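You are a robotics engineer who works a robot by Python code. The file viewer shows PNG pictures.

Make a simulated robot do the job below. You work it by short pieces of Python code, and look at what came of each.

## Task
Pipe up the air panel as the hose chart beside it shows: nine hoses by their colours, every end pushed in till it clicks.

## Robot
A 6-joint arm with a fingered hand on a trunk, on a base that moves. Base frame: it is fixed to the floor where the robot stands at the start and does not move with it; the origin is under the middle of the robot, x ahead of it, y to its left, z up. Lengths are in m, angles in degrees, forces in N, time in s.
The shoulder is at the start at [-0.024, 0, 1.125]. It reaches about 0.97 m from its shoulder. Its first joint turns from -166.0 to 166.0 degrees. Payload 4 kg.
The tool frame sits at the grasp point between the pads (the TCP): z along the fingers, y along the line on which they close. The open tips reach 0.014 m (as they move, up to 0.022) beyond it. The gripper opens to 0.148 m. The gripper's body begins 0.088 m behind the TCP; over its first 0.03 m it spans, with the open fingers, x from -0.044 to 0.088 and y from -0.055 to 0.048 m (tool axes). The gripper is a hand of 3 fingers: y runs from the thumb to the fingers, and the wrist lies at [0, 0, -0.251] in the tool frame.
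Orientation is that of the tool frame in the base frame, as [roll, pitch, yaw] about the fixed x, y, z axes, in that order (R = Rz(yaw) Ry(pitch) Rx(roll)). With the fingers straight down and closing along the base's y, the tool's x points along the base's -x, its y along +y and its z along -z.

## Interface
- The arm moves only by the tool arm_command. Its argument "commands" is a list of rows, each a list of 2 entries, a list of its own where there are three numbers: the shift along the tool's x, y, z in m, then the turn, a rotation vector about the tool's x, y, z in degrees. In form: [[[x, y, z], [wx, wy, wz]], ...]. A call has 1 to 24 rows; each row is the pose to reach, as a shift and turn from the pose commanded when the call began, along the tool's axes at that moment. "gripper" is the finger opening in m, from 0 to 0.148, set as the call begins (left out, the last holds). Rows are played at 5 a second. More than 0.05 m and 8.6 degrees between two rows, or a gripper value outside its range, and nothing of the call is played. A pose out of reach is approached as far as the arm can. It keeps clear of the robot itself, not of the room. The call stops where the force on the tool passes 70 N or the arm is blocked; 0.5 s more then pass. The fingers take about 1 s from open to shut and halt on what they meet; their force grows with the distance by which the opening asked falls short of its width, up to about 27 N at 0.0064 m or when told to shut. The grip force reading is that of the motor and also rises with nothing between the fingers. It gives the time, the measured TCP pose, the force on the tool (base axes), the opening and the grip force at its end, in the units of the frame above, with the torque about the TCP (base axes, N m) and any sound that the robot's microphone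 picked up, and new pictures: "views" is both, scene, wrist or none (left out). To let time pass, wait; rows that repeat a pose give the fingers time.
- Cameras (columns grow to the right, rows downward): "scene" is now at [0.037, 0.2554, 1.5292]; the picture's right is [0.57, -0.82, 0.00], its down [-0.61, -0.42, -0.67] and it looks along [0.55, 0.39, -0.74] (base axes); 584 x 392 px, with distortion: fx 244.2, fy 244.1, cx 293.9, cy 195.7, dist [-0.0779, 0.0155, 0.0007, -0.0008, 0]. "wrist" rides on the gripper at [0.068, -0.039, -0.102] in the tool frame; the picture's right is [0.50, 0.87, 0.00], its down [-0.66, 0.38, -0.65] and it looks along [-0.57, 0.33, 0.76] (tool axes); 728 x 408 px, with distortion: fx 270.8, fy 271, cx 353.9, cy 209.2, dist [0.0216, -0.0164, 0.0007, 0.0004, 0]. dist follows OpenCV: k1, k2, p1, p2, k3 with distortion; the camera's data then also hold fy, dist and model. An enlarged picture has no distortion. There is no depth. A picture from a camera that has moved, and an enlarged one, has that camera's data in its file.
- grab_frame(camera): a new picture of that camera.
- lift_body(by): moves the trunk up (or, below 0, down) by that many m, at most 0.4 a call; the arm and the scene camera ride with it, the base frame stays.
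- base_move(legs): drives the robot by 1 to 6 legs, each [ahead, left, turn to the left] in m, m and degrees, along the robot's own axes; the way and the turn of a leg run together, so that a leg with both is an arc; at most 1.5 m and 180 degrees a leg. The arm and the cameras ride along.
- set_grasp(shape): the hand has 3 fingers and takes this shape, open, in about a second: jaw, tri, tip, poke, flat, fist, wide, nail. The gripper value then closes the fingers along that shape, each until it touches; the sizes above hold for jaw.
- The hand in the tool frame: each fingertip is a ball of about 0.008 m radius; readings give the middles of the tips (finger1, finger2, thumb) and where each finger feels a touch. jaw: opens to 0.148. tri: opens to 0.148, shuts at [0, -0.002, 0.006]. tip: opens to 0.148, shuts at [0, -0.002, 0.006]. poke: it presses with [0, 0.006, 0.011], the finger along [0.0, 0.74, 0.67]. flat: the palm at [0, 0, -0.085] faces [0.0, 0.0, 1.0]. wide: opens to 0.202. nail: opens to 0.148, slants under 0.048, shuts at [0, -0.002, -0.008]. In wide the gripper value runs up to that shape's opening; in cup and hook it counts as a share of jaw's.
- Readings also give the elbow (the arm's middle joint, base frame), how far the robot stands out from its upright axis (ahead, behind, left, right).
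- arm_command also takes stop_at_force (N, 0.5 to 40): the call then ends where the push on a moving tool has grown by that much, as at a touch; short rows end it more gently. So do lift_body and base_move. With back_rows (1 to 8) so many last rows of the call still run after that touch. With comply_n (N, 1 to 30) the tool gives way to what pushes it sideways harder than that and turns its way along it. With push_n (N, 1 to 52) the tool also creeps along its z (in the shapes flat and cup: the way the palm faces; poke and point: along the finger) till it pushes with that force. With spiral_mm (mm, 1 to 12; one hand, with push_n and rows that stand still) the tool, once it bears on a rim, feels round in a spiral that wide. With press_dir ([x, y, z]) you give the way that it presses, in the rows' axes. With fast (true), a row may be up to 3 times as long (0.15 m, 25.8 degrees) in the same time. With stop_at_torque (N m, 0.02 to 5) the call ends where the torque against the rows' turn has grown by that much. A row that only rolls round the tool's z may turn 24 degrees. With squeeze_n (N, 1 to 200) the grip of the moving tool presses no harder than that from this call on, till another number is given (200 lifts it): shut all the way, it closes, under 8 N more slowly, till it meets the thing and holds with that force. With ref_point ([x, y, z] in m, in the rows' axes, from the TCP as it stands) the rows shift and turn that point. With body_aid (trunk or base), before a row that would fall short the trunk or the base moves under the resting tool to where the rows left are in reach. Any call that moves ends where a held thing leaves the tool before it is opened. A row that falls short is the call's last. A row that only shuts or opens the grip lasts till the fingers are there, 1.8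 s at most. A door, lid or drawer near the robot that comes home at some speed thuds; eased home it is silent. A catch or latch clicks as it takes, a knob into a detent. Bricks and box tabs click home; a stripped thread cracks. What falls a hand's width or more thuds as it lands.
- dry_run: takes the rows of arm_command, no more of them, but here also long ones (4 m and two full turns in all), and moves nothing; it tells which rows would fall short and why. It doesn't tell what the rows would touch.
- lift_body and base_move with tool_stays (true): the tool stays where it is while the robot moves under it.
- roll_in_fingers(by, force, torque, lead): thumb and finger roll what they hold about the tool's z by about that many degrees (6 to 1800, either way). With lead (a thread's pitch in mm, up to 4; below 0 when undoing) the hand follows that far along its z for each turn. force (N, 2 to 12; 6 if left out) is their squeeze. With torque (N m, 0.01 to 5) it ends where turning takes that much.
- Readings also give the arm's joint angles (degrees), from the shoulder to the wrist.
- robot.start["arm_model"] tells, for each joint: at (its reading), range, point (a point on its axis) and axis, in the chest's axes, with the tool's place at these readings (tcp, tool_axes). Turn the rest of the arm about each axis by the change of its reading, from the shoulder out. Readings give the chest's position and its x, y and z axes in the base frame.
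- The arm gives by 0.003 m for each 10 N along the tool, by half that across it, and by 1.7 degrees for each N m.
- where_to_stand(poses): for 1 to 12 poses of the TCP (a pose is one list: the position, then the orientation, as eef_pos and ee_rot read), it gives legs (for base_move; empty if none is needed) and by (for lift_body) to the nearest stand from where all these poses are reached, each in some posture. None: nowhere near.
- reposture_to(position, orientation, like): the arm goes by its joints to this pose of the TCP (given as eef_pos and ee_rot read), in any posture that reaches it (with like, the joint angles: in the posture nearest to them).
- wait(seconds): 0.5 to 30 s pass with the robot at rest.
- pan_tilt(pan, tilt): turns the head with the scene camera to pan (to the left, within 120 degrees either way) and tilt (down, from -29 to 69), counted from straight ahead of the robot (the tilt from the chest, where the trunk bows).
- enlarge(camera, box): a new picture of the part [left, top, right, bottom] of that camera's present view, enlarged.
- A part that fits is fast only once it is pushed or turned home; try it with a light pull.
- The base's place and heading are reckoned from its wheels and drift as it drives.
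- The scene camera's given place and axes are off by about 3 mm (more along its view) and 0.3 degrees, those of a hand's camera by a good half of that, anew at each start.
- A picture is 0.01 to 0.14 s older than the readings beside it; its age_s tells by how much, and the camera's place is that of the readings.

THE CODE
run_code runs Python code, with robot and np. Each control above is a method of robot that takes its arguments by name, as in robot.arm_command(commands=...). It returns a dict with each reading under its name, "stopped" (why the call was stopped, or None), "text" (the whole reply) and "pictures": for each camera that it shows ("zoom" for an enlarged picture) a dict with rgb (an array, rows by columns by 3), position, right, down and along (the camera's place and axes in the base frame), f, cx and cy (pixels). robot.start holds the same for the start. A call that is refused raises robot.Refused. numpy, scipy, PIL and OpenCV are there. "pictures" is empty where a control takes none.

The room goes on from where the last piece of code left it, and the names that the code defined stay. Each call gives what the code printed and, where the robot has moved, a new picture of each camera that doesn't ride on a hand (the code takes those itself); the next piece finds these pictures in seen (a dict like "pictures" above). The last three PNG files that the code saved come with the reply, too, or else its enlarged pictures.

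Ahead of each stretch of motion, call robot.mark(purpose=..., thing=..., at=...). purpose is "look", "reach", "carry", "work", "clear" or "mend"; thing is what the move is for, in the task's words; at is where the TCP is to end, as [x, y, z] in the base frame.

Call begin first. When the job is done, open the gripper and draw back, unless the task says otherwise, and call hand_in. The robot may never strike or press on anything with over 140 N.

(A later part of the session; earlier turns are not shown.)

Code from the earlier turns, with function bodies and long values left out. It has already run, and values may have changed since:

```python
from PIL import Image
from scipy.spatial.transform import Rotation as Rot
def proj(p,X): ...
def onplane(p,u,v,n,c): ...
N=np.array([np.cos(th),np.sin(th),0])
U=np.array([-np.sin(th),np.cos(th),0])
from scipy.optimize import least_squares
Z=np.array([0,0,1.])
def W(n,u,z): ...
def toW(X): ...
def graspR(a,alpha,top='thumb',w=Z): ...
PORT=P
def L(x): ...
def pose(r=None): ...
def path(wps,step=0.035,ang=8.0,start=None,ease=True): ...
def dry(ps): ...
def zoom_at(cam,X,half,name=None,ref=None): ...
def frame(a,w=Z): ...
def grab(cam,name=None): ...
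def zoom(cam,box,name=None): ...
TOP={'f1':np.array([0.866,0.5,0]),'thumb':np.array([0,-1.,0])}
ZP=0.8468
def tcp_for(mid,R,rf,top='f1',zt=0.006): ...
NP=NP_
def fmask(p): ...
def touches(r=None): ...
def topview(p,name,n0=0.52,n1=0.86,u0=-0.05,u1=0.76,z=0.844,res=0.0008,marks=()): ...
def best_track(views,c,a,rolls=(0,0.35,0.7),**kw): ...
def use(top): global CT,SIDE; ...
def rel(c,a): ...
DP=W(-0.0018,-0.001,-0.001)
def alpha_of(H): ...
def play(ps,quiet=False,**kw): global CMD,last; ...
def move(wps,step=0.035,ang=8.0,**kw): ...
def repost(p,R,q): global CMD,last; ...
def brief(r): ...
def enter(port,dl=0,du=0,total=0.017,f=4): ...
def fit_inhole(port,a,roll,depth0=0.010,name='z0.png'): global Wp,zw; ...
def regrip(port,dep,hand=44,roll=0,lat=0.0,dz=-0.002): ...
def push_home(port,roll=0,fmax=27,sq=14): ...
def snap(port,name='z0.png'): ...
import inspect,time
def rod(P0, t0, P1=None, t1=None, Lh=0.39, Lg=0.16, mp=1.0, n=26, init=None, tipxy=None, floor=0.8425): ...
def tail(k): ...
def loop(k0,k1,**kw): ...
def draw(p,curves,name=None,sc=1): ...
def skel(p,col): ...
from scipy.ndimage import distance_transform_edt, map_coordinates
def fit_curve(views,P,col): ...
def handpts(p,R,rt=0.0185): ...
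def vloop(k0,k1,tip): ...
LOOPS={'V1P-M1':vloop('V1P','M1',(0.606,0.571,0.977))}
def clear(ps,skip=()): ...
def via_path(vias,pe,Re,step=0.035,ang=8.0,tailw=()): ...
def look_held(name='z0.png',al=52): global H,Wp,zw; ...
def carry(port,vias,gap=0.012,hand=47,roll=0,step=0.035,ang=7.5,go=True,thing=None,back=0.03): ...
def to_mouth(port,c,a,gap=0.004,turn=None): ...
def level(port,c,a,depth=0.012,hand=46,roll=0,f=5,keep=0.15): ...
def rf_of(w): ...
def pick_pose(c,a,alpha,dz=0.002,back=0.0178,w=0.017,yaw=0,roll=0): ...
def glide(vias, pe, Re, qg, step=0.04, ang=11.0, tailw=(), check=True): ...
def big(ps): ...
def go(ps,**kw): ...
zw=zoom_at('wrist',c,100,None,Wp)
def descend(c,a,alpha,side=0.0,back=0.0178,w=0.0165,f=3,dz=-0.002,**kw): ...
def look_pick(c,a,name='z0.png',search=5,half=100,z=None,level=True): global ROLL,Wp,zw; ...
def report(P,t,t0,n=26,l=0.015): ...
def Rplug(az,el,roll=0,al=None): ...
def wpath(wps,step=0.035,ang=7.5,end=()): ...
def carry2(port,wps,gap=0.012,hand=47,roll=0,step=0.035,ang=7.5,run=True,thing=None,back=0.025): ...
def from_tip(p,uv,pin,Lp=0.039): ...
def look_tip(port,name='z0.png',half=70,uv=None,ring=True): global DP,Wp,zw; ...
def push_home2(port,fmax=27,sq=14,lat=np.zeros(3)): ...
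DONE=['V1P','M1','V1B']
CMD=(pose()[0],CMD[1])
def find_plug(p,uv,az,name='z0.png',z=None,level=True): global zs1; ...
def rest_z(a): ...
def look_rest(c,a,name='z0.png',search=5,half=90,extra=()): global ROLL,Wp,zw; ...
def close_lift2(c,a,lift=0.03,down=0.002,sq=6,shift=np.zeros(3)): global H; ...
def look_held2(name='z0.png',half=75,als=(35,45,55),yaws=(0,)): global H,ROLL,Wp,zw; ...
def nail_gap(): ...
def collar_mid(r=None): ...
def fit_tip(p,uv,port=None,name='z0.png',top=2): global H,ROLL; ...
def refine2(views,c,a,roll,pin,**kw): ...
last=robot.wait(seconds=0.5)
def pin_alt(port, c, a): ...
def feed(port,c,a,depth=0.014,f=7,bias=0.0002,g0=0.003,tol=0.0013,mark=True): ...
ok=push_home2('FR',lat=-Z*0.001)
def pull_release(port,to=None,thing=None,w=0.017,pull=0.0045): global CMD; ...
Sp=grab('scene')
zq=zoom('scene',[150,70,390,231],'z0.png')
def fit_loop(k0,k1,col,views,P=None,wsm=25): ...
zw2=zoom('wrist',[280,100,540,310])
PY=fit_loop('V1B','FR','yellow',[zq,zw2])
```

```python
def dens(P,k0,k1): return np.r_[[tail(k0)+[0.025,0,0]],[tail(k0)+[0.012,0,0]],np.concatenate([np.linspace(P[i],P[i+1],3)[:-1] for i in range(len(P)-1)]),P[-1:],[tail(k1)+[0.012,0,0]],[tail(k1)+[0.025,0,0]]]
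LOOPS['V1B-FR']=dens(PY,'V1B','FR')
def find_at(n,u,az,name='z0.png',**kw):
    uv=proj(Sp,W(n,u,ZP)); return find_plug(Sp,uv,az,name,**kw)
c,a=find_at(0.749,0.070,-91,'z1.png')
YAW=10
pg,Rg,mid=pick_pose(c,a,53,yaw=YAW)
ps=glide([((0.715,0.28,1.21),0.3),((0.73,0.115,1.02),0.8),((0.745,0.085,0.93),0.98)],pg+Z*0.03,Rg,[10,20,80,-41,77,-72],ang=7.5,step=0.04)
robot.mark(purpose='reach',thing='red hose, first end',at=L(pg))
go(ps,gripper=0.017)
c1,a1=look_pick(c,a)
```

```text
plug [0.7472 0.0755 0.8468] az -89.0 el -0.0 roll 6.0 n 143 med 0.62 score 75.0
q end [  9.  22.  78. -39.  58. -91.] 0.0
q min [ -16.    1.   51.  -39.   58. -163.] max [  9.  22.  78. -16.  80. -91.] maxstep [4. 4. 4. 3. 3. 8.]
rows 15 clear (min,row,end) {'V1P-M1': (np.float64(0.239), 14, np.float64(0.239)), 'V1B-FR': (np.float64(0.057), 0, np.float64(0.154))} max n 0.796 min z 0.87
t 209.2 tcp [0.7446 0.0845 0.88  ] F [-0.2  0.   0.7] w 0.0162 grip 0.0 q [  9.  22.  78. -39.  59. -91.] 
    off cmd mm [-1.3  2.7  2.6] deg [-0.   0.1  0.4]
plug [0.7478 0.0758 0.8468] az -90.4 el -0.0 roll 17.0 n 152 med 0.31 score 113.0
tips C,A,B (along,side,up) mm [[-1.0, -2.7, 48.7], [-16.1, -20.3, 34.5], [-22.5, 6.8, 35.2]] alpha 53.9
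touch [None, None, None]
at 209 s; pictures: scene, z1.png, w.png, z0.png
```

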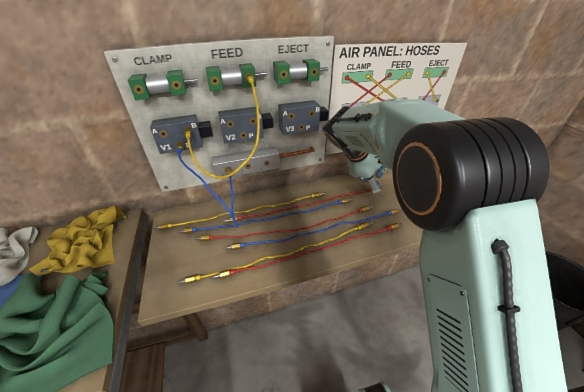

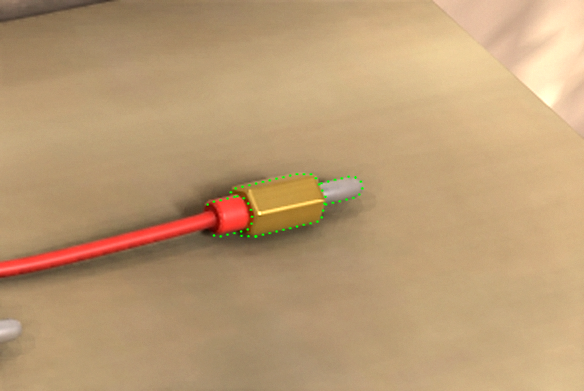

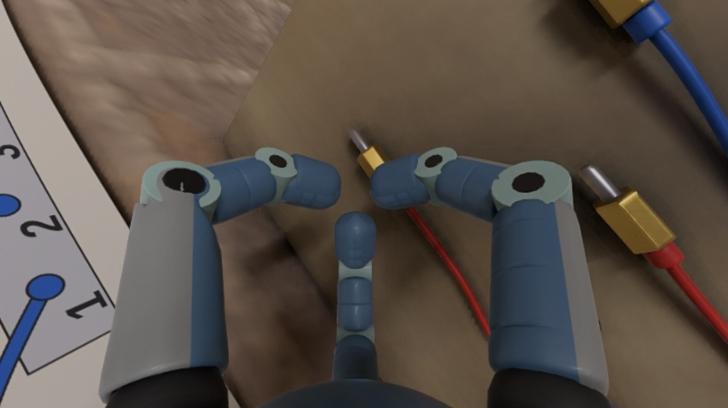

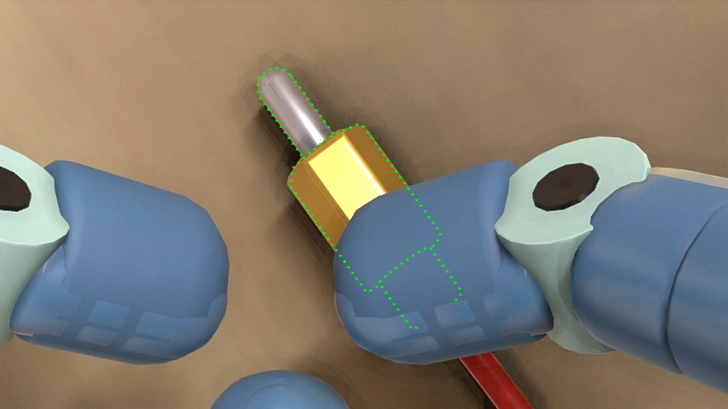

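```python
def pick_pose(c,a,alpha,dz=0.002,back=0.0195,w=0.017,yaw=0,roll=0):
    ay=Rot.from_euler('z',yaw,degrees=True).apply(a); wv=Rot.from_rotvec(ay*np.radians(roll)).apply(Z)
    R=graspR(ay,alpha,CT,wv); mid=c-0.0145*a-(back-0.0145)*ay+frame(ay,wv)[2]*dz
    return tcp_for(mid,R,rf_of(w),CT,-0.008),R,mid
def descend(c,a,alpha,side=0.0,back=0.0195,w=0.0165,f=4,dz=-0.003,**kw):
    pg,Rg,mid=pick_pose(c,a,alpha,dz=dz,back=back,w=w,**kw); pg=pg+frame(a)[1]*side
    off=CMD[0]-pose()[0]; off[2]=0; pg=pg+off*0.6
    move([(pg+Z*0.021,Rg),(pg+Z*0.01,Rg),(pg,Rg)],step=0.006,stop_at_force=f); rel(c,a)
descend(c1,a1,52,yaw=8,back=0.020)
c1,a1=look_pick(c1,a1,search=4)
```

```text
t 211.3 tcp [0.748  0.0853 0.8498] F [ 0.2 -0.   0.8] w 0.0162 grip 0.0 q [  8.  26.  78. -41.  60. -85.] | stopped in row 7: the force on the tool changed by as much a
    off cmd mm [-1.5  2.4  0. ] deg [-0.   0.2  0.2]
tips C,A,B (along,side,up) mm [[-1.9, 1.3, 18.7], [-17.9, -15.4, 4.4], [-22.6, 12.1, 4.8]] alpha 52.4
touch [None, None, [-36.8, 28.3, -6.3]]
plug [0.7473 0.0761 0.8468] az -89.8 el -0.0 roll 43.0 n 227 med 0.4 score 143.0
tips C,A,B (along,side,up) mm [[-1.7, 1.9, 18.7], [-17.8, -14.6, 4.4], [-22.2, 12.9, 4.8]] alpha 52.3
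touch [None, None, [-36.3, 29.3, -6.3]]
at 211 s; pictures: scene, w.png, z0.png
```

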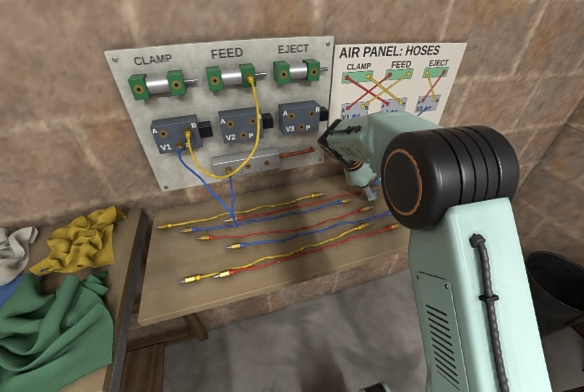

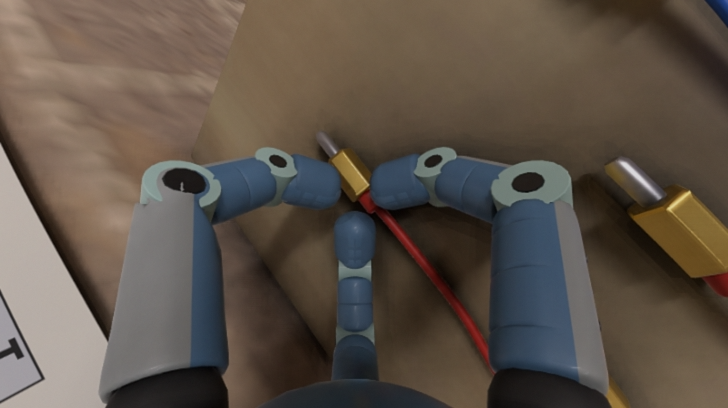

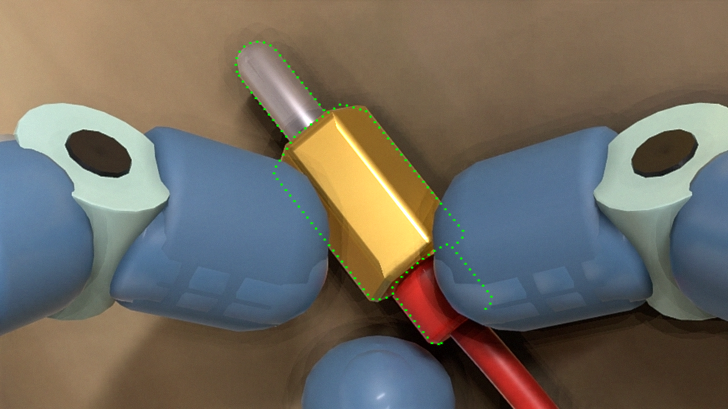

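```python
close_lift2(c1,a1,sq=7); print(nail_gap())
c2,a2=look_held2()
```

```text
t 212.4 tcp [0.746  0.0857 0.8477] F [0.5 0.6 1. ] w 0.0088 grip 6.9 q [  8.  26.  78. -42.  59. -85.] 
    off cmd mm [-3.5  2.8 -0.1] deg [-0.   0.2  0.2]
tips C,A,B (along,side,up) mm [[-8.0, -1.4, 15.6], [-18.2, -13.4, 3.8], [-20.2, 8.4, 4.1]] alpha 52.3
touch [[-6.7, -1.3, 5.4], [-14.7, -5.9, -1.6], [-17.1, 1.7, -1.6]]
t 213.7 tcp [0.7479 0.0851 0.8768] F [ 0.4 -0.6 -0.3] w 0.0067 grip 6.6 q [  8.  24.  75. -40.  62. -88.] 
    off cmd mm [-1.6  2.2 -2.5] deg [-0.   0.2  0.2]
[[0.0092, 0.0053, -0.008], [-0.0098, 0.0052, -0.0087], [-0.0007, -0.0087, -0.0089]] [[0.0039, 0.0059, -0.0032], [-0.0039, 0.0063, -0.0043], [0.0034, -0.0041, -0.0018]]
0.007887331614684398
plug [0.7521 0.0743 0.8736] az -85.7 el -11.1 roll 8.0 n 143 med 0.41 score 88.0 pin along -18.5 off 3.8 
plug [0.7518 0.0744 0.8739] az -85.6 el -10.6 roll 13.0 n 140 med 0.63 score 78.0 pin along -18.2 off 3.5 
tips C,A,B (along,side,up) mm [[-12.6, -2.7, 13.3], [-20.5, -13.2, 2.2], [-22.1, 5.8, 2.6]] alpha 41.0
touch [[-10.0, -6.7, 5.2], [-17.6, -7.7, -1.4], [-19.1, 0.0, -1.0]]
at 214 s; pictures: scene, w.png, z0.png
```

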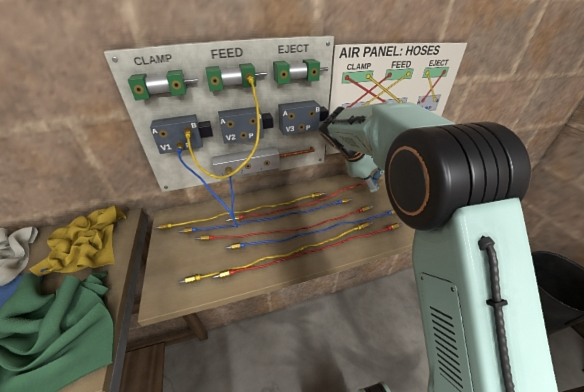

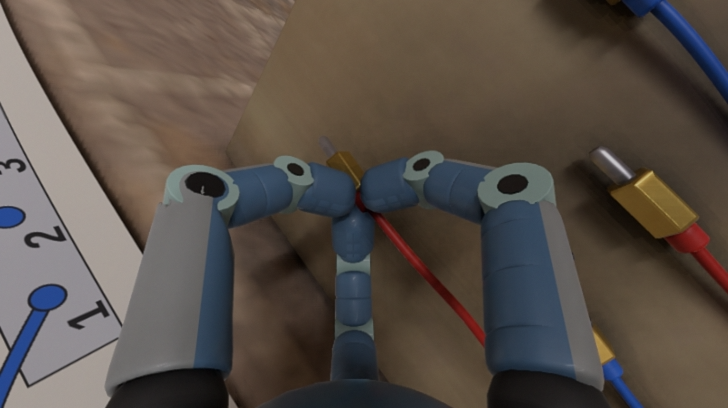

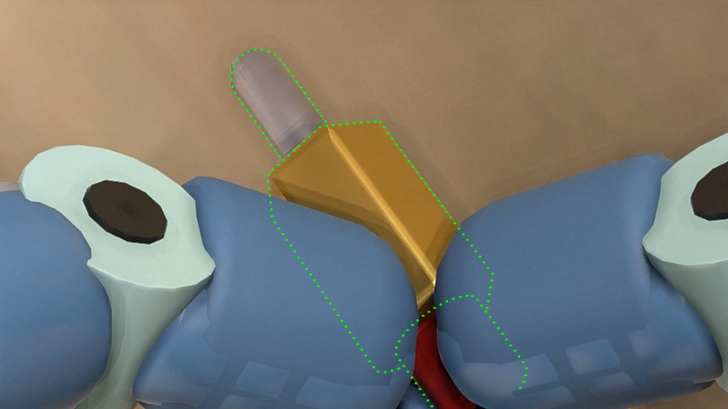

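```python
wps=[((0.73,0.10,1.04),(-78,18)),((0.715,0.14,1.21),(-65,32)),((0.705,0.23,1.30),(-48,32)),((0.70,0.36,1.27),(-32,30)),((0.63,0.46,1.215),(-20,22)),((0.615,0.56,1.16),(-8,14)),((0.675,0.612,1.11),(0,5))]
ps=carry2('V1A',wps,run=False,step=0.04,hand=45)
```

```text
q min [ -61.  -15.   74.  -85.   51. -127.] max [  7.  22.  99. -44.  74. -76.] maxstep [ 6.  5.  8.  9.  6. 10.]
rows 27 clear (min,row,end) {'V1P-M1': (np.float64(0.02), 26, np.float64(0.02)), 'V1B-FR': (np.float64(0.005), 26, np.float64(0.005))} max n 0.8 min z 0.89
every row is in reach
fingertips at the last pose, as now bent (base frame): [[0.594, 0.752, 1.093], [0.589, 0.772, 1.094], [0.6, 0.764, 1.103]]
at 214 s; pictures: scene
```

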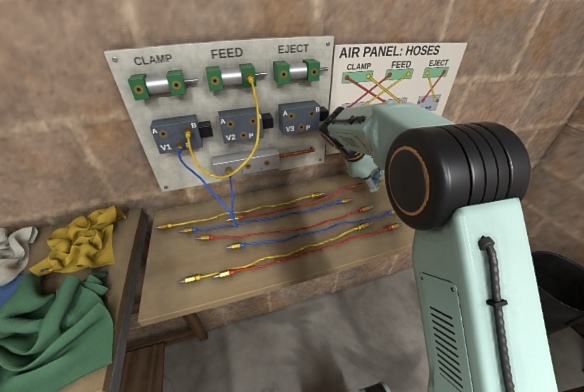

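```python
robot.mark(purpose='carry',thing='red hose, first end, to V1 A',at=L(ps[-1][0]+NP*0.028))
k=int(np.argmin([np.linalg.norm(toW(p)-[0.703,0.27,1.30]) for p,R in ps])); print(k)
play(ps[:k+1]); print(last['fingertips'],last.get('touch'),nail_gap())
c2,a2=look_held2(); Sp=grab('scene'); zoom('scene',[150,70,450,271],'z1.png');
```

```text
12
t 217.1 tcp [0.7031 0.2546 1.298 ] F [ 1.2 -0.1 -0.4] w 0.0076 grip 6.8 q [ -23.   -9.   82.  -83.   68. -100.] 
    off cmd mm [-0.9  1.4 -0.2] deg [-0.  -0.1  0.1]
[[0.0104, 0.0051, -0.0094], [-0.0098, 0.0052, -0.0087], [0.0007, -0.0109, -0.0084]] [[0.004, 0.0071, -0.0031], [-0.0045, 0.0068, -0.0042], [0.0022, -0.0062, -0.0028]] 0.008576129663198895
plug [0.7127 0.2475 1.3032] az -44.7 el 33.7 roll 13.0 n 145 med 0.4 score 90.0 pin along -20.2 off 1.8 
plug [0.7109 0.248  1.3037] az -45.2 el 34.7 roll 42.0 n 135 med 0.75 score 67.0 pin along -19.0 off 0.7 
tips C,A,B (along,side,up) mm [[-11.4, -2.4, 15.9], [-23.1, -12.1, 4.9], [-22.6, 8.1, 4.3]] alpha 43.0
touch [[-10.5, -3.9, 8.6], [-19.8, -5.7, -0.9], [-20.4, 2.8, 0.1]]
at 221 s; pictures: scene, w.png, z0.png, z1.png
```

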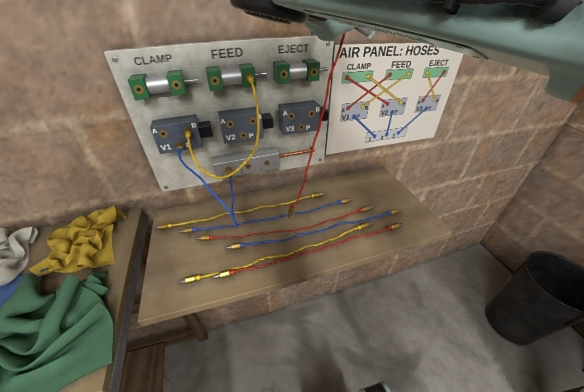

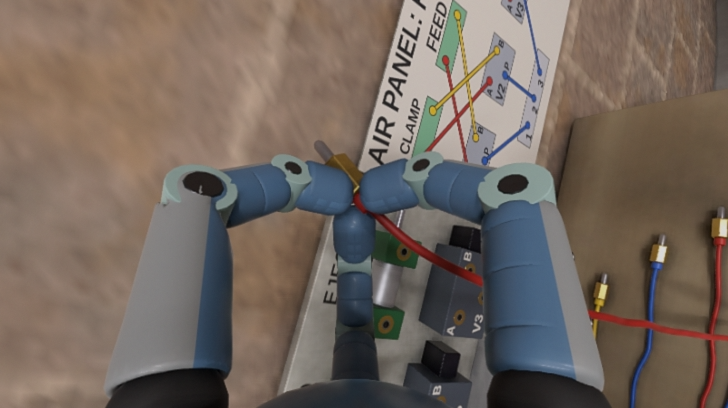

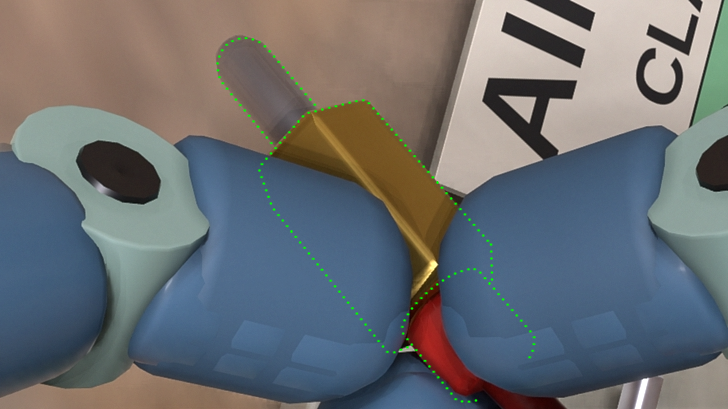

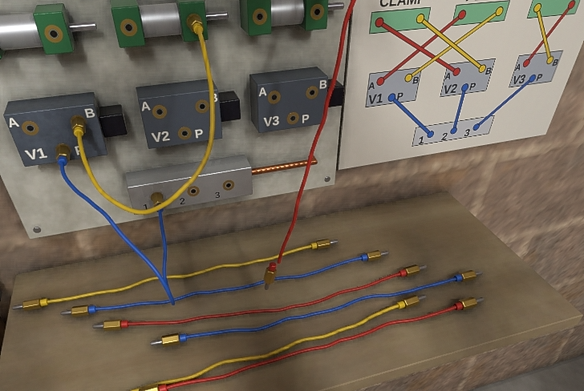

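```python
for i in range(3):
    zq=zoom('scene',[260,170,340,224],'z%d.png'%i); m=skel(zq,'red'); time.sleep(0.25)
    r=zq['rgb'].astype(float); br=(r[...,0]>r[...,2]*2.2)&(r[...,1]>r[...,2]*1.6)
for z_ in (0.87,0.89,0.91): print(z_,toW(onplane(Sp,289.5,211,Z,z_)))
Wp=grab('wrist'); print(toW(pose()[0]))
```

```text
0.87 [0.7107 0.366  0.87  ]
0.89 [0.6904 0.3719 0.89  ]
0.91 [0.6702 0.3778 0.91  ]
[0.7031 0.2546 1.298 ]
at 227 s; pictures: z0.png, z1.png, z2.png
```

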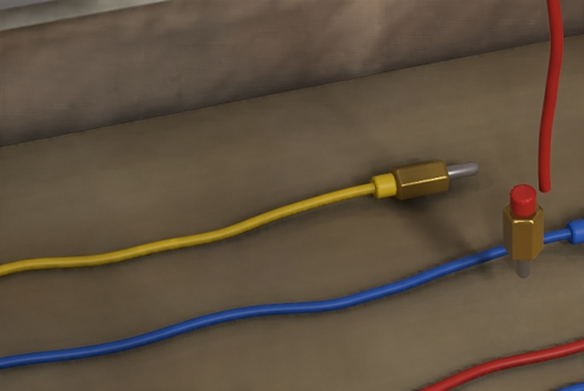

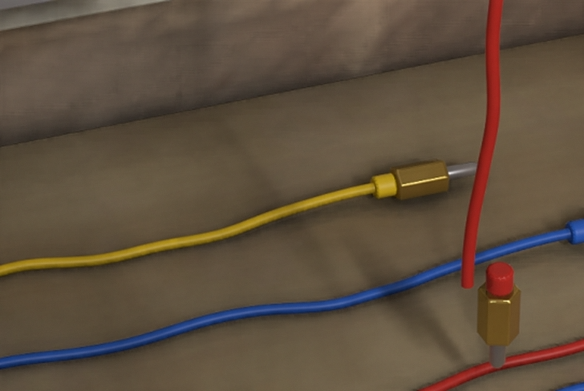

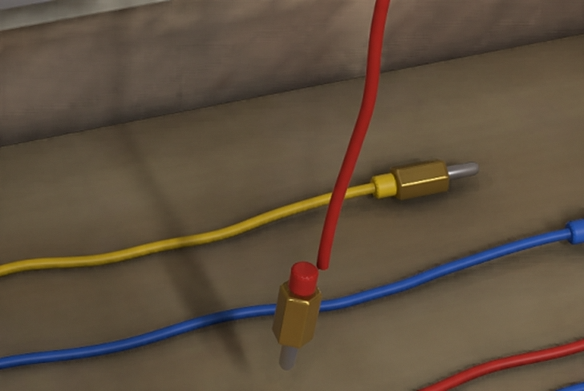

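```python
wps=[((0.70,0.33,1.245),(-34,28)),((0.635,0.46,1.195),(-20,22)),((0.62,0.56,1.16),(-8,14)),((0.675,0.612,1.11),(0,5))]
ps=carry2('V1A',wps,step=0.035,hand=45,thing='red hose, first end, to V1 A'); print(last['fingertips'],last.get('touch'),nail_gap())
c3,a3=look_tip('V1A'); pin_alt('V1A',c3,a3); Sp=grab('scene'); zoom('scene',[150,110,450,311],'z1.png');
```

```text
q min [ -59.  -15.   69.  -83.   56. -126.] max [-24.  12. 100. -46.  72. -93.] maxstep [5. 5. 9. 6. 5. 7.]
rows 16 clear (min,row,end) {'V1P-M1': (np.float64(0.023), 15, np.float64(0.023)), 'V1B-FR': (np.float64(0.011), 15, np.float64(0.011))} max n 0.774 min z 1.08
t 230.6 tcp [0.7526 0.6198 1.0943] F [-0.4 -0.   0.4] w 0.0073 grip 7.1 q [ -43.   12.   68.  -45.   58. -127.] 
    off cmd mm [1.8 0.3 2.4] deg [0.  0.4 0.1]
[[0.0104, 0.0051, -0.0094], [-0.0098, 0.0052, -0.0087], [-0.0004, -0.009, -0.0105]] [[0.0037, 0.0056, -0.0046], [-0.0041, 0.0059, -0.0048], [0.0019, -0.0041, -0.0037]] 0.007808328886515988
panel offset mm [-0.8  0.2 -1.3] [('V1A', 72)] rms 0.04
plug [0.7612 0.6198 1.0945] az 0.5 el 3.5 roll 15.0 n 124 med 0.35 score 91.0 pin along -15.9 off 1.3 tip gap 0.0154 left -0.0001 up 0.0068
plug [0.7612 0.6198 1.0945] az 0.5 el 3.5 roll 14.0 n 124 med 0.35 score 90.0 pin along -15.9 off 1.3 tip gap 0.0153 left -0.0001 up 0.0067
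tips C,A,B (along,side,up) mm [[-9.1, 0.5, 14.1], [-18.9, -10.1, 3.7], [-18.1, 10.1, 3.1]] alpha 46.9
touch [[-8.1, -1.8, 5.8], [-15.8, -3.5, -0.2], [-16.1, 4.3, -0.2]]
by touch: scale 0.992 tip gap 0.0159 left -0.0006 up 0.0075
at 231 s; pictures: scene, w.png, z0.png, z1.png
```

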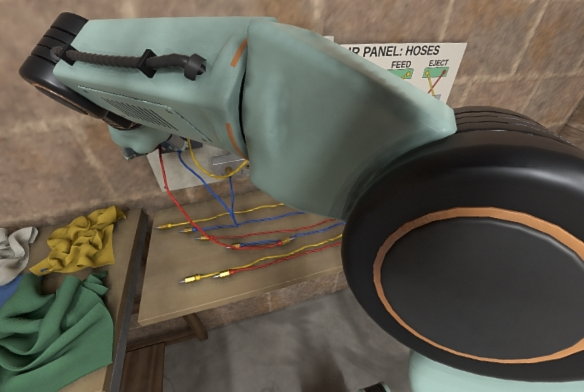

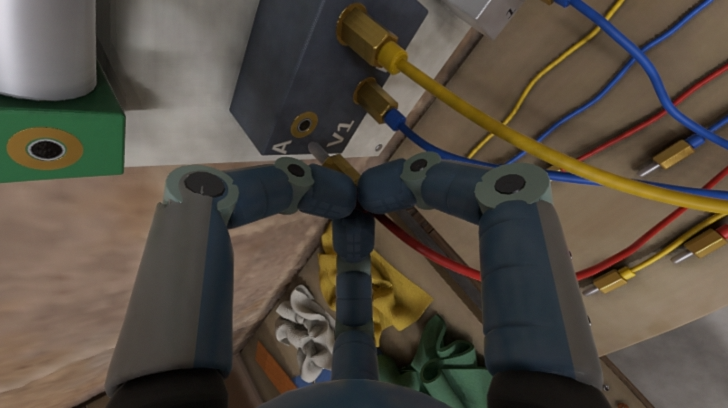

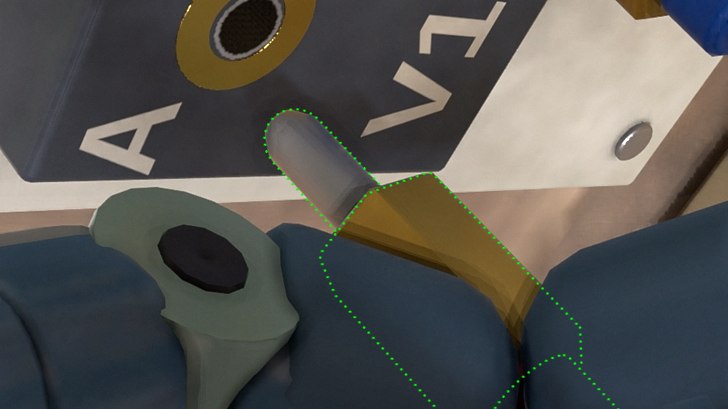

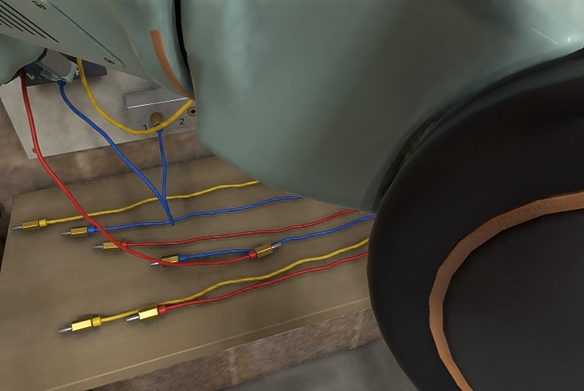

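```python
c5,a5=feed('V1A',c3-Z*-0.0003,a3)
snap('V1A','z0.png')
```

```text
tip gap 0.0064 left 0.0019 up -0.001
tip gap 0.0052 left -0.0005 up -0.0012
t 234.4 tcp [0.7773 0.6192 1.0908] F [-3.6 -0.2  0.9] w 0.0075 grip 7.1 q [ -41.   16.   62.  -43.   57. -130.] | stopped in row 8: the force on the tool changed by as much a
    off cmd mm [-0.5  1.   2.8] deg [0.  0.4 0.1]
tip gap -0.0093 left -0.0005 up 0.0033
[[0.0092, 0.0047, -0.0096], [-0.01, 0.0047, -0.0093], [0.0003, -0.0071, -0.0105]] [[0.0039, 0.0052, -0.0041], [-0.0043, 0.0066, -0.0046], [0.0015, -0.0019, -0.0061]]
at 235 s; pictures: scene, z0.png
```

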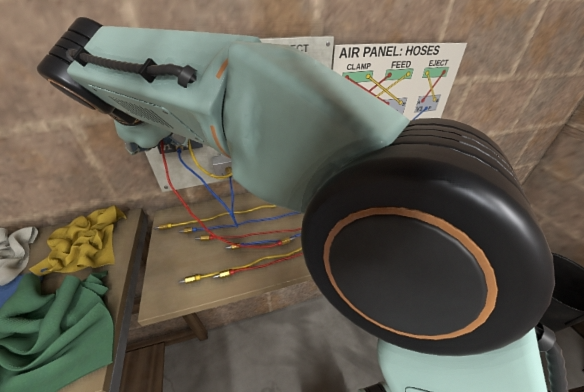

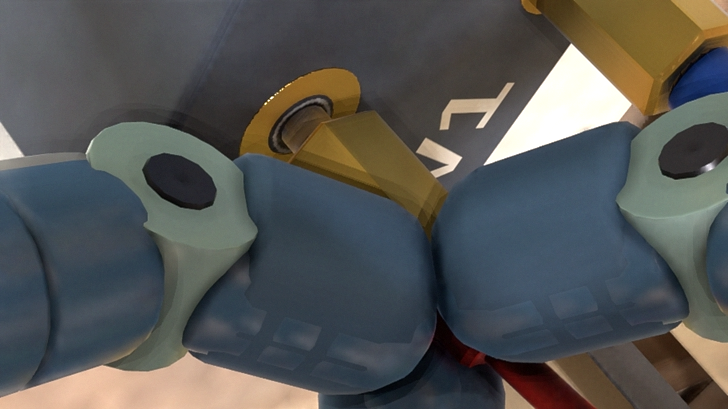

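```python
def push_home3(port,**kw):
    e=collar_mid()-(PORT[port]+DP); lat=-(e-NP*(e@NP)); print('collar off axis mm',(toW(-lat)*1e3).round(1))
    k=np.linalg.norm(lat); lat=lat*min(1,0.003/k)*0.6
    return push_home2(port,lat=lat,**kw)
ok=push_home3('V1A'); print(ok)
if ok:
    pull_release('V1A',to=W(0.715,0.62,1.14),thing='red hose end in V1 A')
    Sp=grab('scene'); zq=zoom('scene',[150,110,390,271],'z2.png'); Wp=grab('wrist','w.png')
```

```text
collar off axis mm [-0.  -0.7  1.7]
t 236.9 tcp [0.7848 0.6214 1.0917] F [-11.6  -0.    0.9] w 0.0075 grip 13.8 q [ -40.   17.   60.  -42.   58. -131.] | stopped in row 7: the force on the tool changed by as much a
   !! heard: snap
    off cmd mm [0.  2.7 4.7] deg [0.  0.3 0.1]
touch vs port [[-0.0252, -0.0038, 0.0017], [-0.0249, 0.0064, 0.0022], [-0.0222, 0.0018, 0.009]] [[0.0097, 0.0063, -0.01], [-0.0099, 0.0049, -0.01], [-0.0002, -0.0047, -0.013]]
True
t 238.0 tcp [0.7818 0.6194 1.088 ] F [3.7 0.4 2.5] w 0.0062 grip 14.5 q [ -41.   16.   62.  -43.   57. -130.] 
    off cmd mm [6.8 0.6 1. ] deg [0.  0.  0.2]
pull N 3.7 touch [[-0.0276, -0.0046, -0.0008], [-0.0269, 0.0035, -0.0001], [-0.0248, -0.001, 0.0045]]
t 239.7 tcp [0.7181 0.6216 1.1407] F [ 0.2 -1.1 -0.3] w 0.0214 grip 0.1 q [ -47.    9.   66.  -46.   64. -128.] 
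    off cmd mm [3.1 1.6 0.7] deg [0.  0.1 0. ]
at 240 s; pictures: scene, z1.png, z2.png, w.png
```

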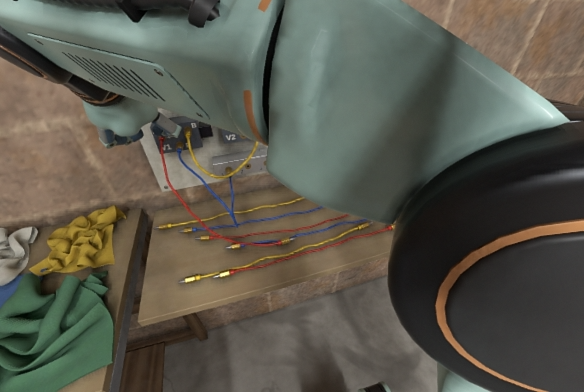

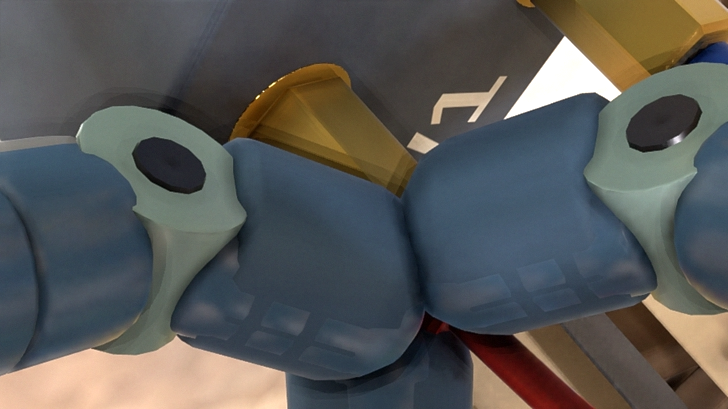

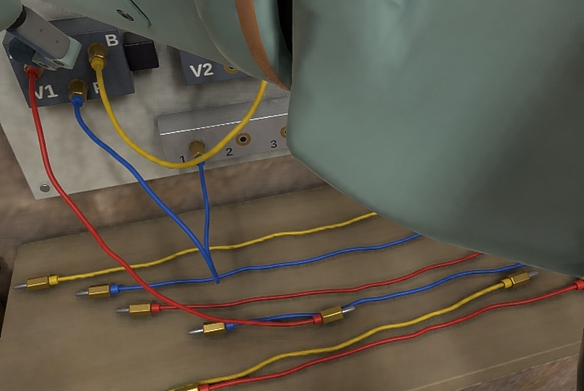

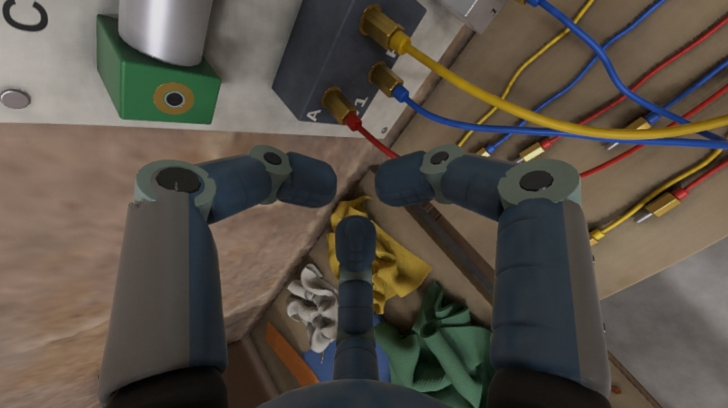

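```python
c,a=find_plug(zq,(333,315),-82,'z0.png')
zz=zoom_at('scene',c+U*0.03,32,'z1.png',Sp); t=topview(zz,None,0.56,0.70,0.32,0.52,res=0.00025); Image.fromarray(t).save('z2.png')
for yaw in (0,15,25):
  for al in (53,60):
    pg,Rg,mid=pick_pose(c,a,al,yaw=yaw); print(yaw,al,end=' '); clear([(pg,Rg)])
```

```text
plug [0.6355 0.4005 0.8468] az -86.8 el 0.0 roll 27.0 n 189 med 0.4 score 129.0
0 53 rows 1 clear (min,row,end) {'V1P-M1': (np.float64(-0.036), 0, np.float64(-0.036)), 'V1B-FR': (np.float64(-0.007), 0, np.float64(-0.007))} max n 0.693 min z 0.84
0 60 rows 1 clear (min,row,end) {'V1P-M1': (np.float64(-0.019), 0, np.float64(-0.019)), 'V1B-FR': (np.float64(-0.027), 0, np.float64(-0.027))} max n 0.693 min z 0.84
15 53 rows 1 clear (min,row,end) {'V1P-M1': (np.float64(-0.03), 0, np.float64(-0.03)), 'V1B-FR': (np.float64(0.015), 0, np.float64(0.015))} max n 0.679 min z 0.84
15 60 rows 1 clear (min,row,end) {'V1P-M1': (np.float64(-0.014), 0, np.float64(-0.014)), 'V1B-FR': (np.float64(-0.003), 0, np.float64(-0.003))} max n 0.68 min z 0.84
25 53 rows 1 clear (min,row,end) {'V1P-M1': (np.float64(-0.019), 0, np.float64(-0.019)), 'V1B-FR': (np.float64(0.03), 0, np.float64(0.03))} max n 0.669 min z 0.84
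25 60 rows 1 clear (min,row,end) {'V1P-M1': (np.float64(-0.009), 0, np.float64(-0.009)), 'V1B-FR': (np.float64(0.01), 0, np.float64(0.01))} max n 0.67 min z 0.84
at 240 s; pictures: z0.png, z1.png, z2.png
```

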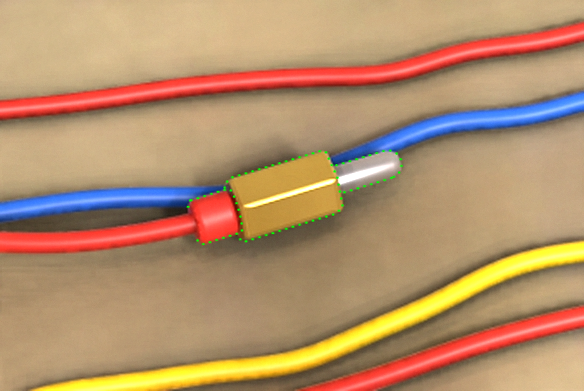

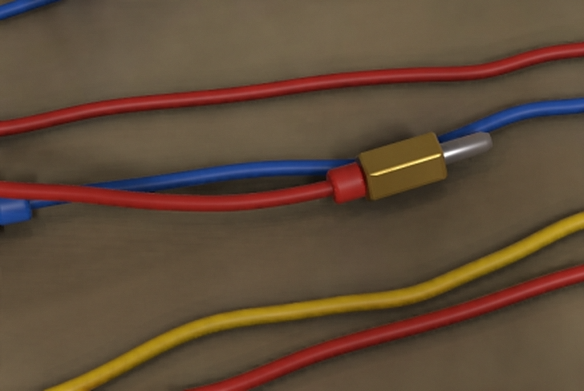

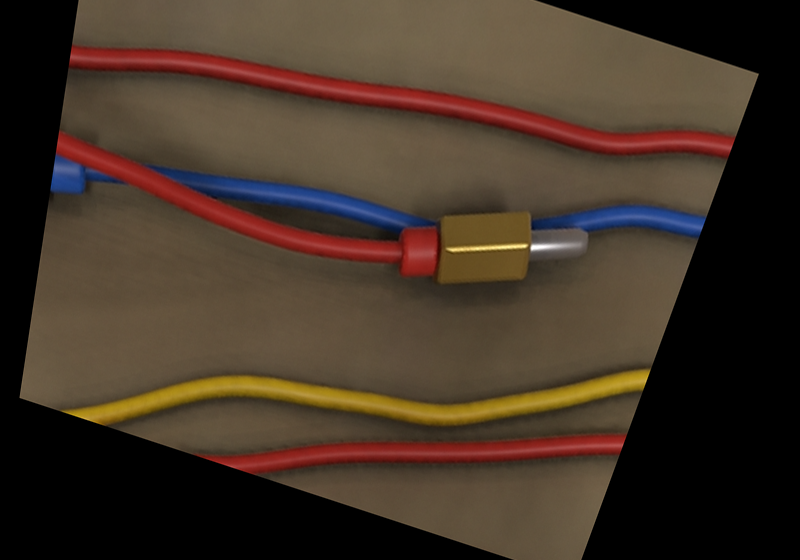

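```python
YAW=13; pg,Rg,mid=pick_pose(c,a,54,yaw=YAW)
for vias in ([((0.635,0.58,1.18),0.12),((0.565,0.46,1.13),0.45),((0.585,0.385,1.01),0.85),((0.62,0.39,0.925),0.99)],
             [((0.635,0.57,1.19),0.12),((0.58,0.42,1.16),0.45),((0.60,0.36,1.02),0.85),((0.625,0.38,0.92),0.99)]):
    ps=glide(vias,pg+Z*0.03,Rg,[-25,10,100,-45,70,-70],ang=7.5,step=0.04)
dry(ps)
```

```text
q end [-31.  14.  95. -43.  75. -58.] 0.0
q min [ -55.  -13.   66.  -48.   67. -126.] max [-30.  14.  98. -42.  85. -58.] maxstep [5. 5. 6. 1. 6. 7.]
rows 15 clear (min,row,end) {'V1P-M1': (np.float64(-0.012), 14, np.float64(-0.012)), 'V1B-FR': (np.float64(-0.006), 13, np.float64(-0.003))} max n 0.723 min z 0.87
q end [-31.  14.  95. -43.  75. -58.] 0.0
q min [ -54.  -14.   66.  -47.   67. -126.] max [-29.  14.  97. -41.  85. -58.] maxstep [4. 5. 5. 2. 6. 8.]
rows 16 clear (min,row,end) {'V1P-M1': (np.float64(-0.012), 15, np.float64(-0.012)), 'V1B-FR': (np.float64(-0.008), 14, np.float64(-0.003))} max n 0.724 min z 0.87
every row is in reach
fingertips at the last pose, as now bent (base frame): [[0.516, 0.538, 0.878], [0.544, 0.553, 0.878], [0.541, 0.527, 0.894]]
at 240 s; pictures: scene
```

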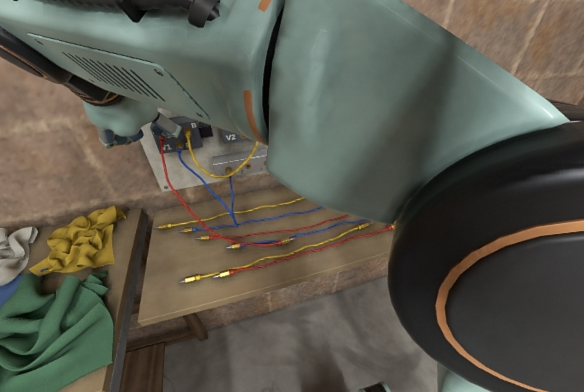

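```python
ps=glide([((0.635,0.58,1.18),0.12),((0.565,0.45,1.13),0.45),((0.585,0.38,1.01),0.85),((0.62,0.388,0.92),0.99)],pg+Z*0.03,Rg,[-25,10,100,-45,70,-70],ang=7.5,step=0.04)
robot.mark(purpose='reach',thing='red hose, second end',at=L(pg))
go(ps,gripper=0.017)
c1,a1=look_pick(c,a,z=ZP+0.001); zw_hi=zw
Sp=grab('scene'); zoom('scene',[150,110,390,271],'z1.png');
```

```text
q end [-31.  14.  95. -43.  75. -58.] 0.0
q min [ -55.  -14.   66.  -48.   67. -126.] max [-30.  14.  99. -42.  85. -58.] maxstep [4. 5. 6. 1. 5. 6.]
rows 16 clear (min,row,end) {'V1P-M1': (np.float64(-0.012), 15, np.float64(-0.012)), 'V1B-FR': (np.float64(-0.006), 14, np.float64(-0.003))} max n 0.724 min z 0.87
t 243.3 tcp [0.6372 0.4086 0.8772] F [-0.6  0.7  0.6] w 0.0163 grip 0.1 q [-31.  14.  95. -43.  76. -58.] 
    off cmd mm [ 0.7 -0.2  0. ] deg [-0.1  0.2  0. ]
plug [0.6361 0.4008 0.8478] az -87.0 el -0.0 roll 18.0 n 159 med 0.36 score 110.0
tips C,A,B (along,side,up) mm [[0.8, 2.0, 46.0], [-15.4, -15.5, 31.1], [-22.7, 11.5, 31.2]] alpha 54.9
touch [None, None, None]
at 243 s; pictures: scene, w.png, z0.png, z1.png
```

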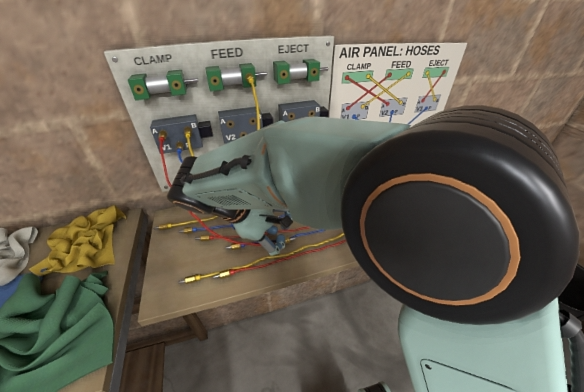

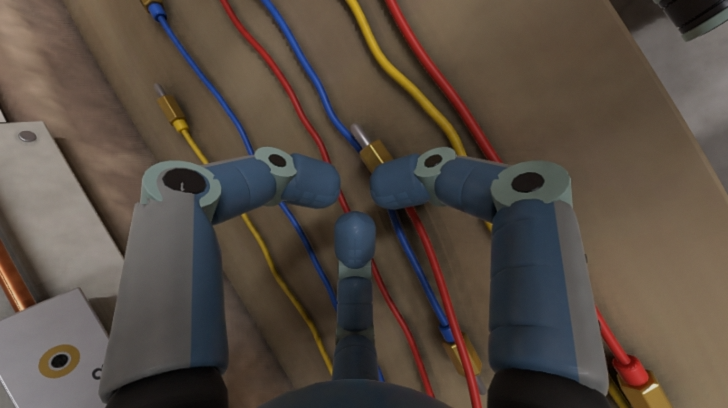

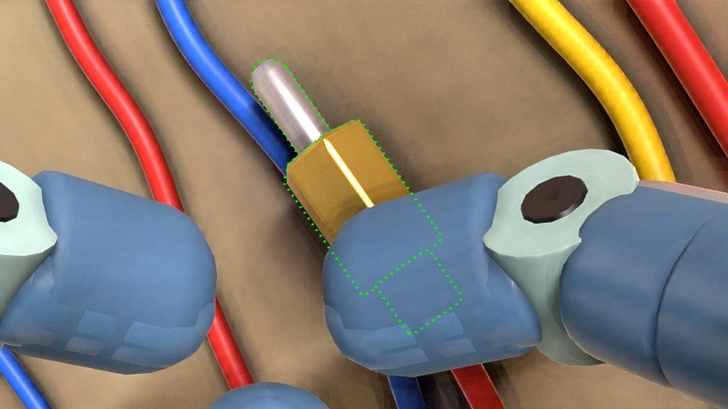

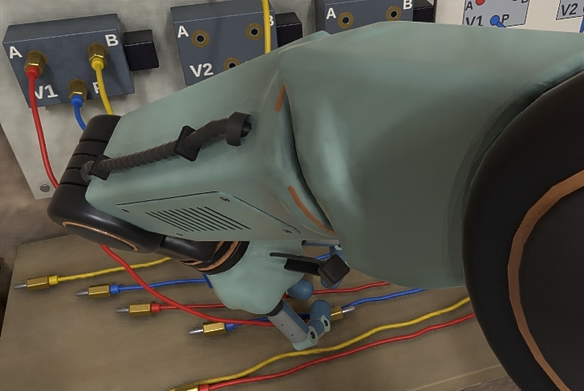

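```python
descend(c1,a1,53,yaw=9,back=0.0195)
c1,a1=look_pick(c1,a1,search=4,z=ZP+0.001)
cb,ab=best_track([zw,zw_hi],c1,a1,rngs=(1.5,1,0.7,0.5))
```

```text
t 245.5 tcp [0.6388 0.409  0.8501] F [ 0.1 -0.   2.2] w 0.0166 grip 0.1 q [-30.  17.  94. -43.  76. -54.] | stopped in row 7: the force on the tool changed by as much a
    off cmd mm [ 2.6 -0.2  0. ] deg [-0.1  0.4  0. ]
tips C,A,B (along,side,up) mm [[0.4, 4.3, 19.1], [-17.6, -12.2, 4.8], [-22.1, 15.3, 3.8]] alpha 53.5
touch [None, None, None]
plug [0.6355 0.3997 0.8478] az -95.6 el -0.0 roll 16.0 n 255 med 0.82 score 116.0
tips C,A,B (along,side,up) mm [[-1.5, 4.3, 19.2], [-16.7, -14.3, 4.5], [-25.2, 12.2, 4.0]] alpha 54.8
touch [None, None, None]
plug [0.6362 0.3995 0.8468] az -95.3 el -0.7 roll 14.0 n 315 med 0.63 score 164.0
at 246 s; pictures: scene, w.png, z0.png
```

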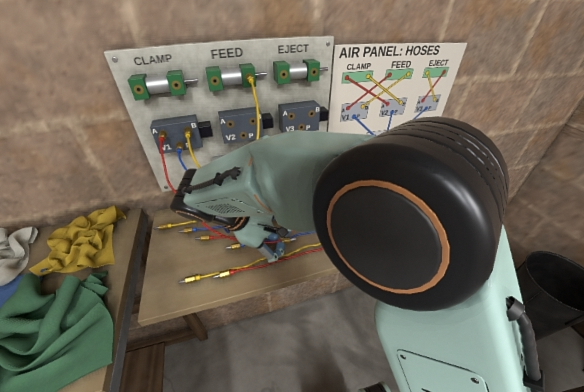

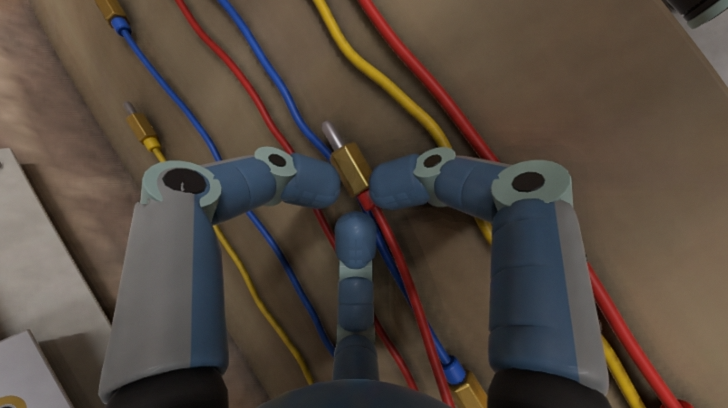

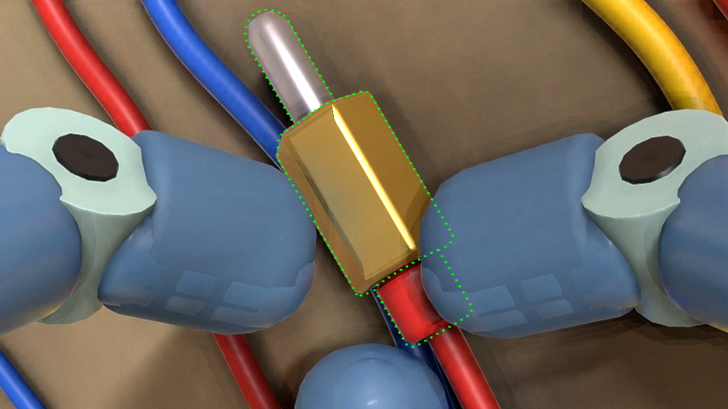

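```python
close_lift2(c1,a1,sq=7,down=0.0005,shift=a1*0.001); print(nail_gap())
c2,a2=look_held2()
```

```text
t 246.8 tcp [0.6377 0.4084 0.8505] F [0.2 0.8 1.5] w 0.0066 grip 7.1 q [-30.  17.  94. -43.  76. -54.] 
    off cmd mm [1.6 0.2 0.9] deg [-0.1  0.4 -0.1]
tips C,A,B (along,side,up) mm [[-7.6, 1.1, 17.4], [-14.5, -13.3, 3.9], [-19.9, 8.0, 6.4]] alpha 54.8
touch [[-7.3, -3.6, 6.9], [-8.3, -8.0, 0.7], [-15.5, 2.7, -0.4]]
t 248.1 tcp [0.6366 0.4091 0.8803] F [ 0.1 -0.5 -0.4] w 0.0042 grip 7.0 q [-31.  15.  92. -42.  79. -56.] 
    off cmd mm [ 0.4  0.8 -0.8] deg [-0.   0.4  0.1]
[[0.011, 0.0052, -0.0067], [-0.0094, 0.0044, -0.0079], [-0.0001, -0.0073, -0.011]] [[0.0056, 0.0062, -0.0007], [-0.0042, 0.0054, -0.0008], [-0.0014, -0.0016, -0.0042]]
0.009833107342035883
plug [0.6398 0.3979 0.8774] az -83.0 el -6.3 roll 59.0 n 142 med 0.44 score 94.0 pin along -16.3 off 3.0 
plug [0.6384 0.3984 0.8784] az -81.3 el -5.9 roll 59.0 n 143 med 0.78 score 72.0 pin along -15.7 off 1.7 
tips C,A,B (along,side,up) mm [[-13.9, -2.0, 14.6], [-19.1, -13.6, 2.9], [-21.1, 6.7, 4.3]] alpha 47.0
touch [[-13.5, -0.6, 5.7], [-16.2, -7.9, -2.2], [-16.5, 1.9, -1.5]]
at 248 s; pictures: scene, w.png, z0.png
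```

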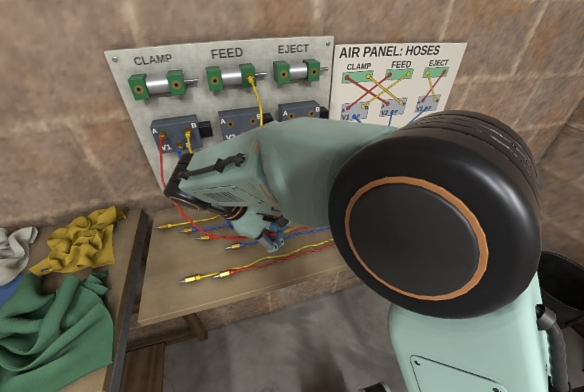

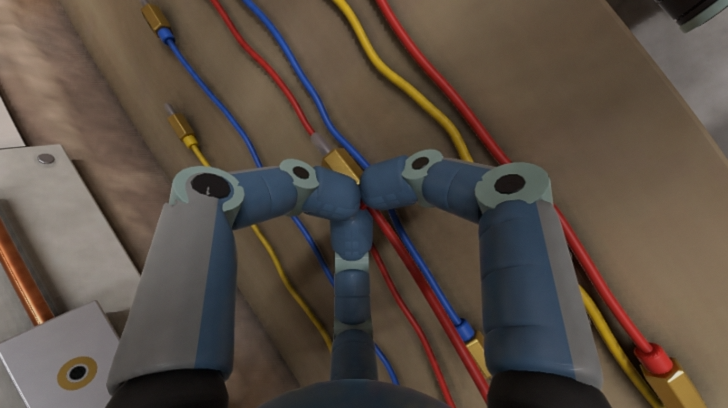

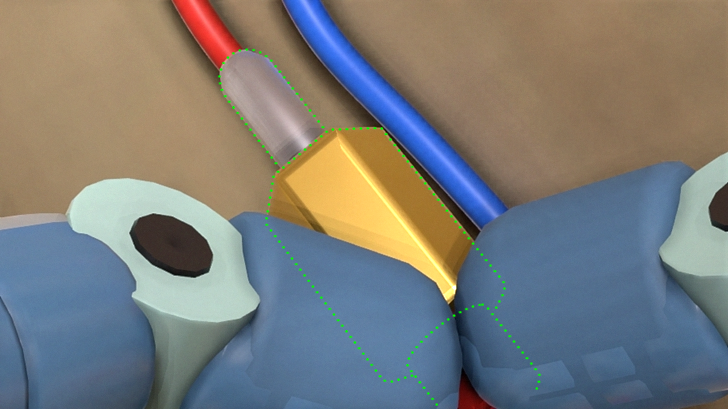

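```python
wps=[((0.59,0.405,0.93),(-68,0)),((0.565,0.44,1.04),(-42,8)),((0.585,0.48,1.15),(-16,8)),((0.665,0.49,1.192),(-2,2))]
ps=carry2('FL',wps,run=False,hand=49)
```

```text
q min [ -56.  -16.   60.  -63.   63. -158.] max [-27.  12. 109. -22.  84. -55.] maxstep [ 7.  5.  9. 10.  4. 13.]
rows 16 clear (min,row,end) {'V1P-M1': (np.float64(-0.003), 0, np.float64(0.137)), 'V1B-FR': (np.float64(0.006), 0, np.float64(0.017))} max n 0.777 min z 0.885
every row is in reach
fingertips at the last pose, as now bent (base frame): [[0.627, 0.625, 1.188], [0.621, 0.645, 1.19], [0.629, 0.637, 1.199]]
at 248 s; pictures: scene
```

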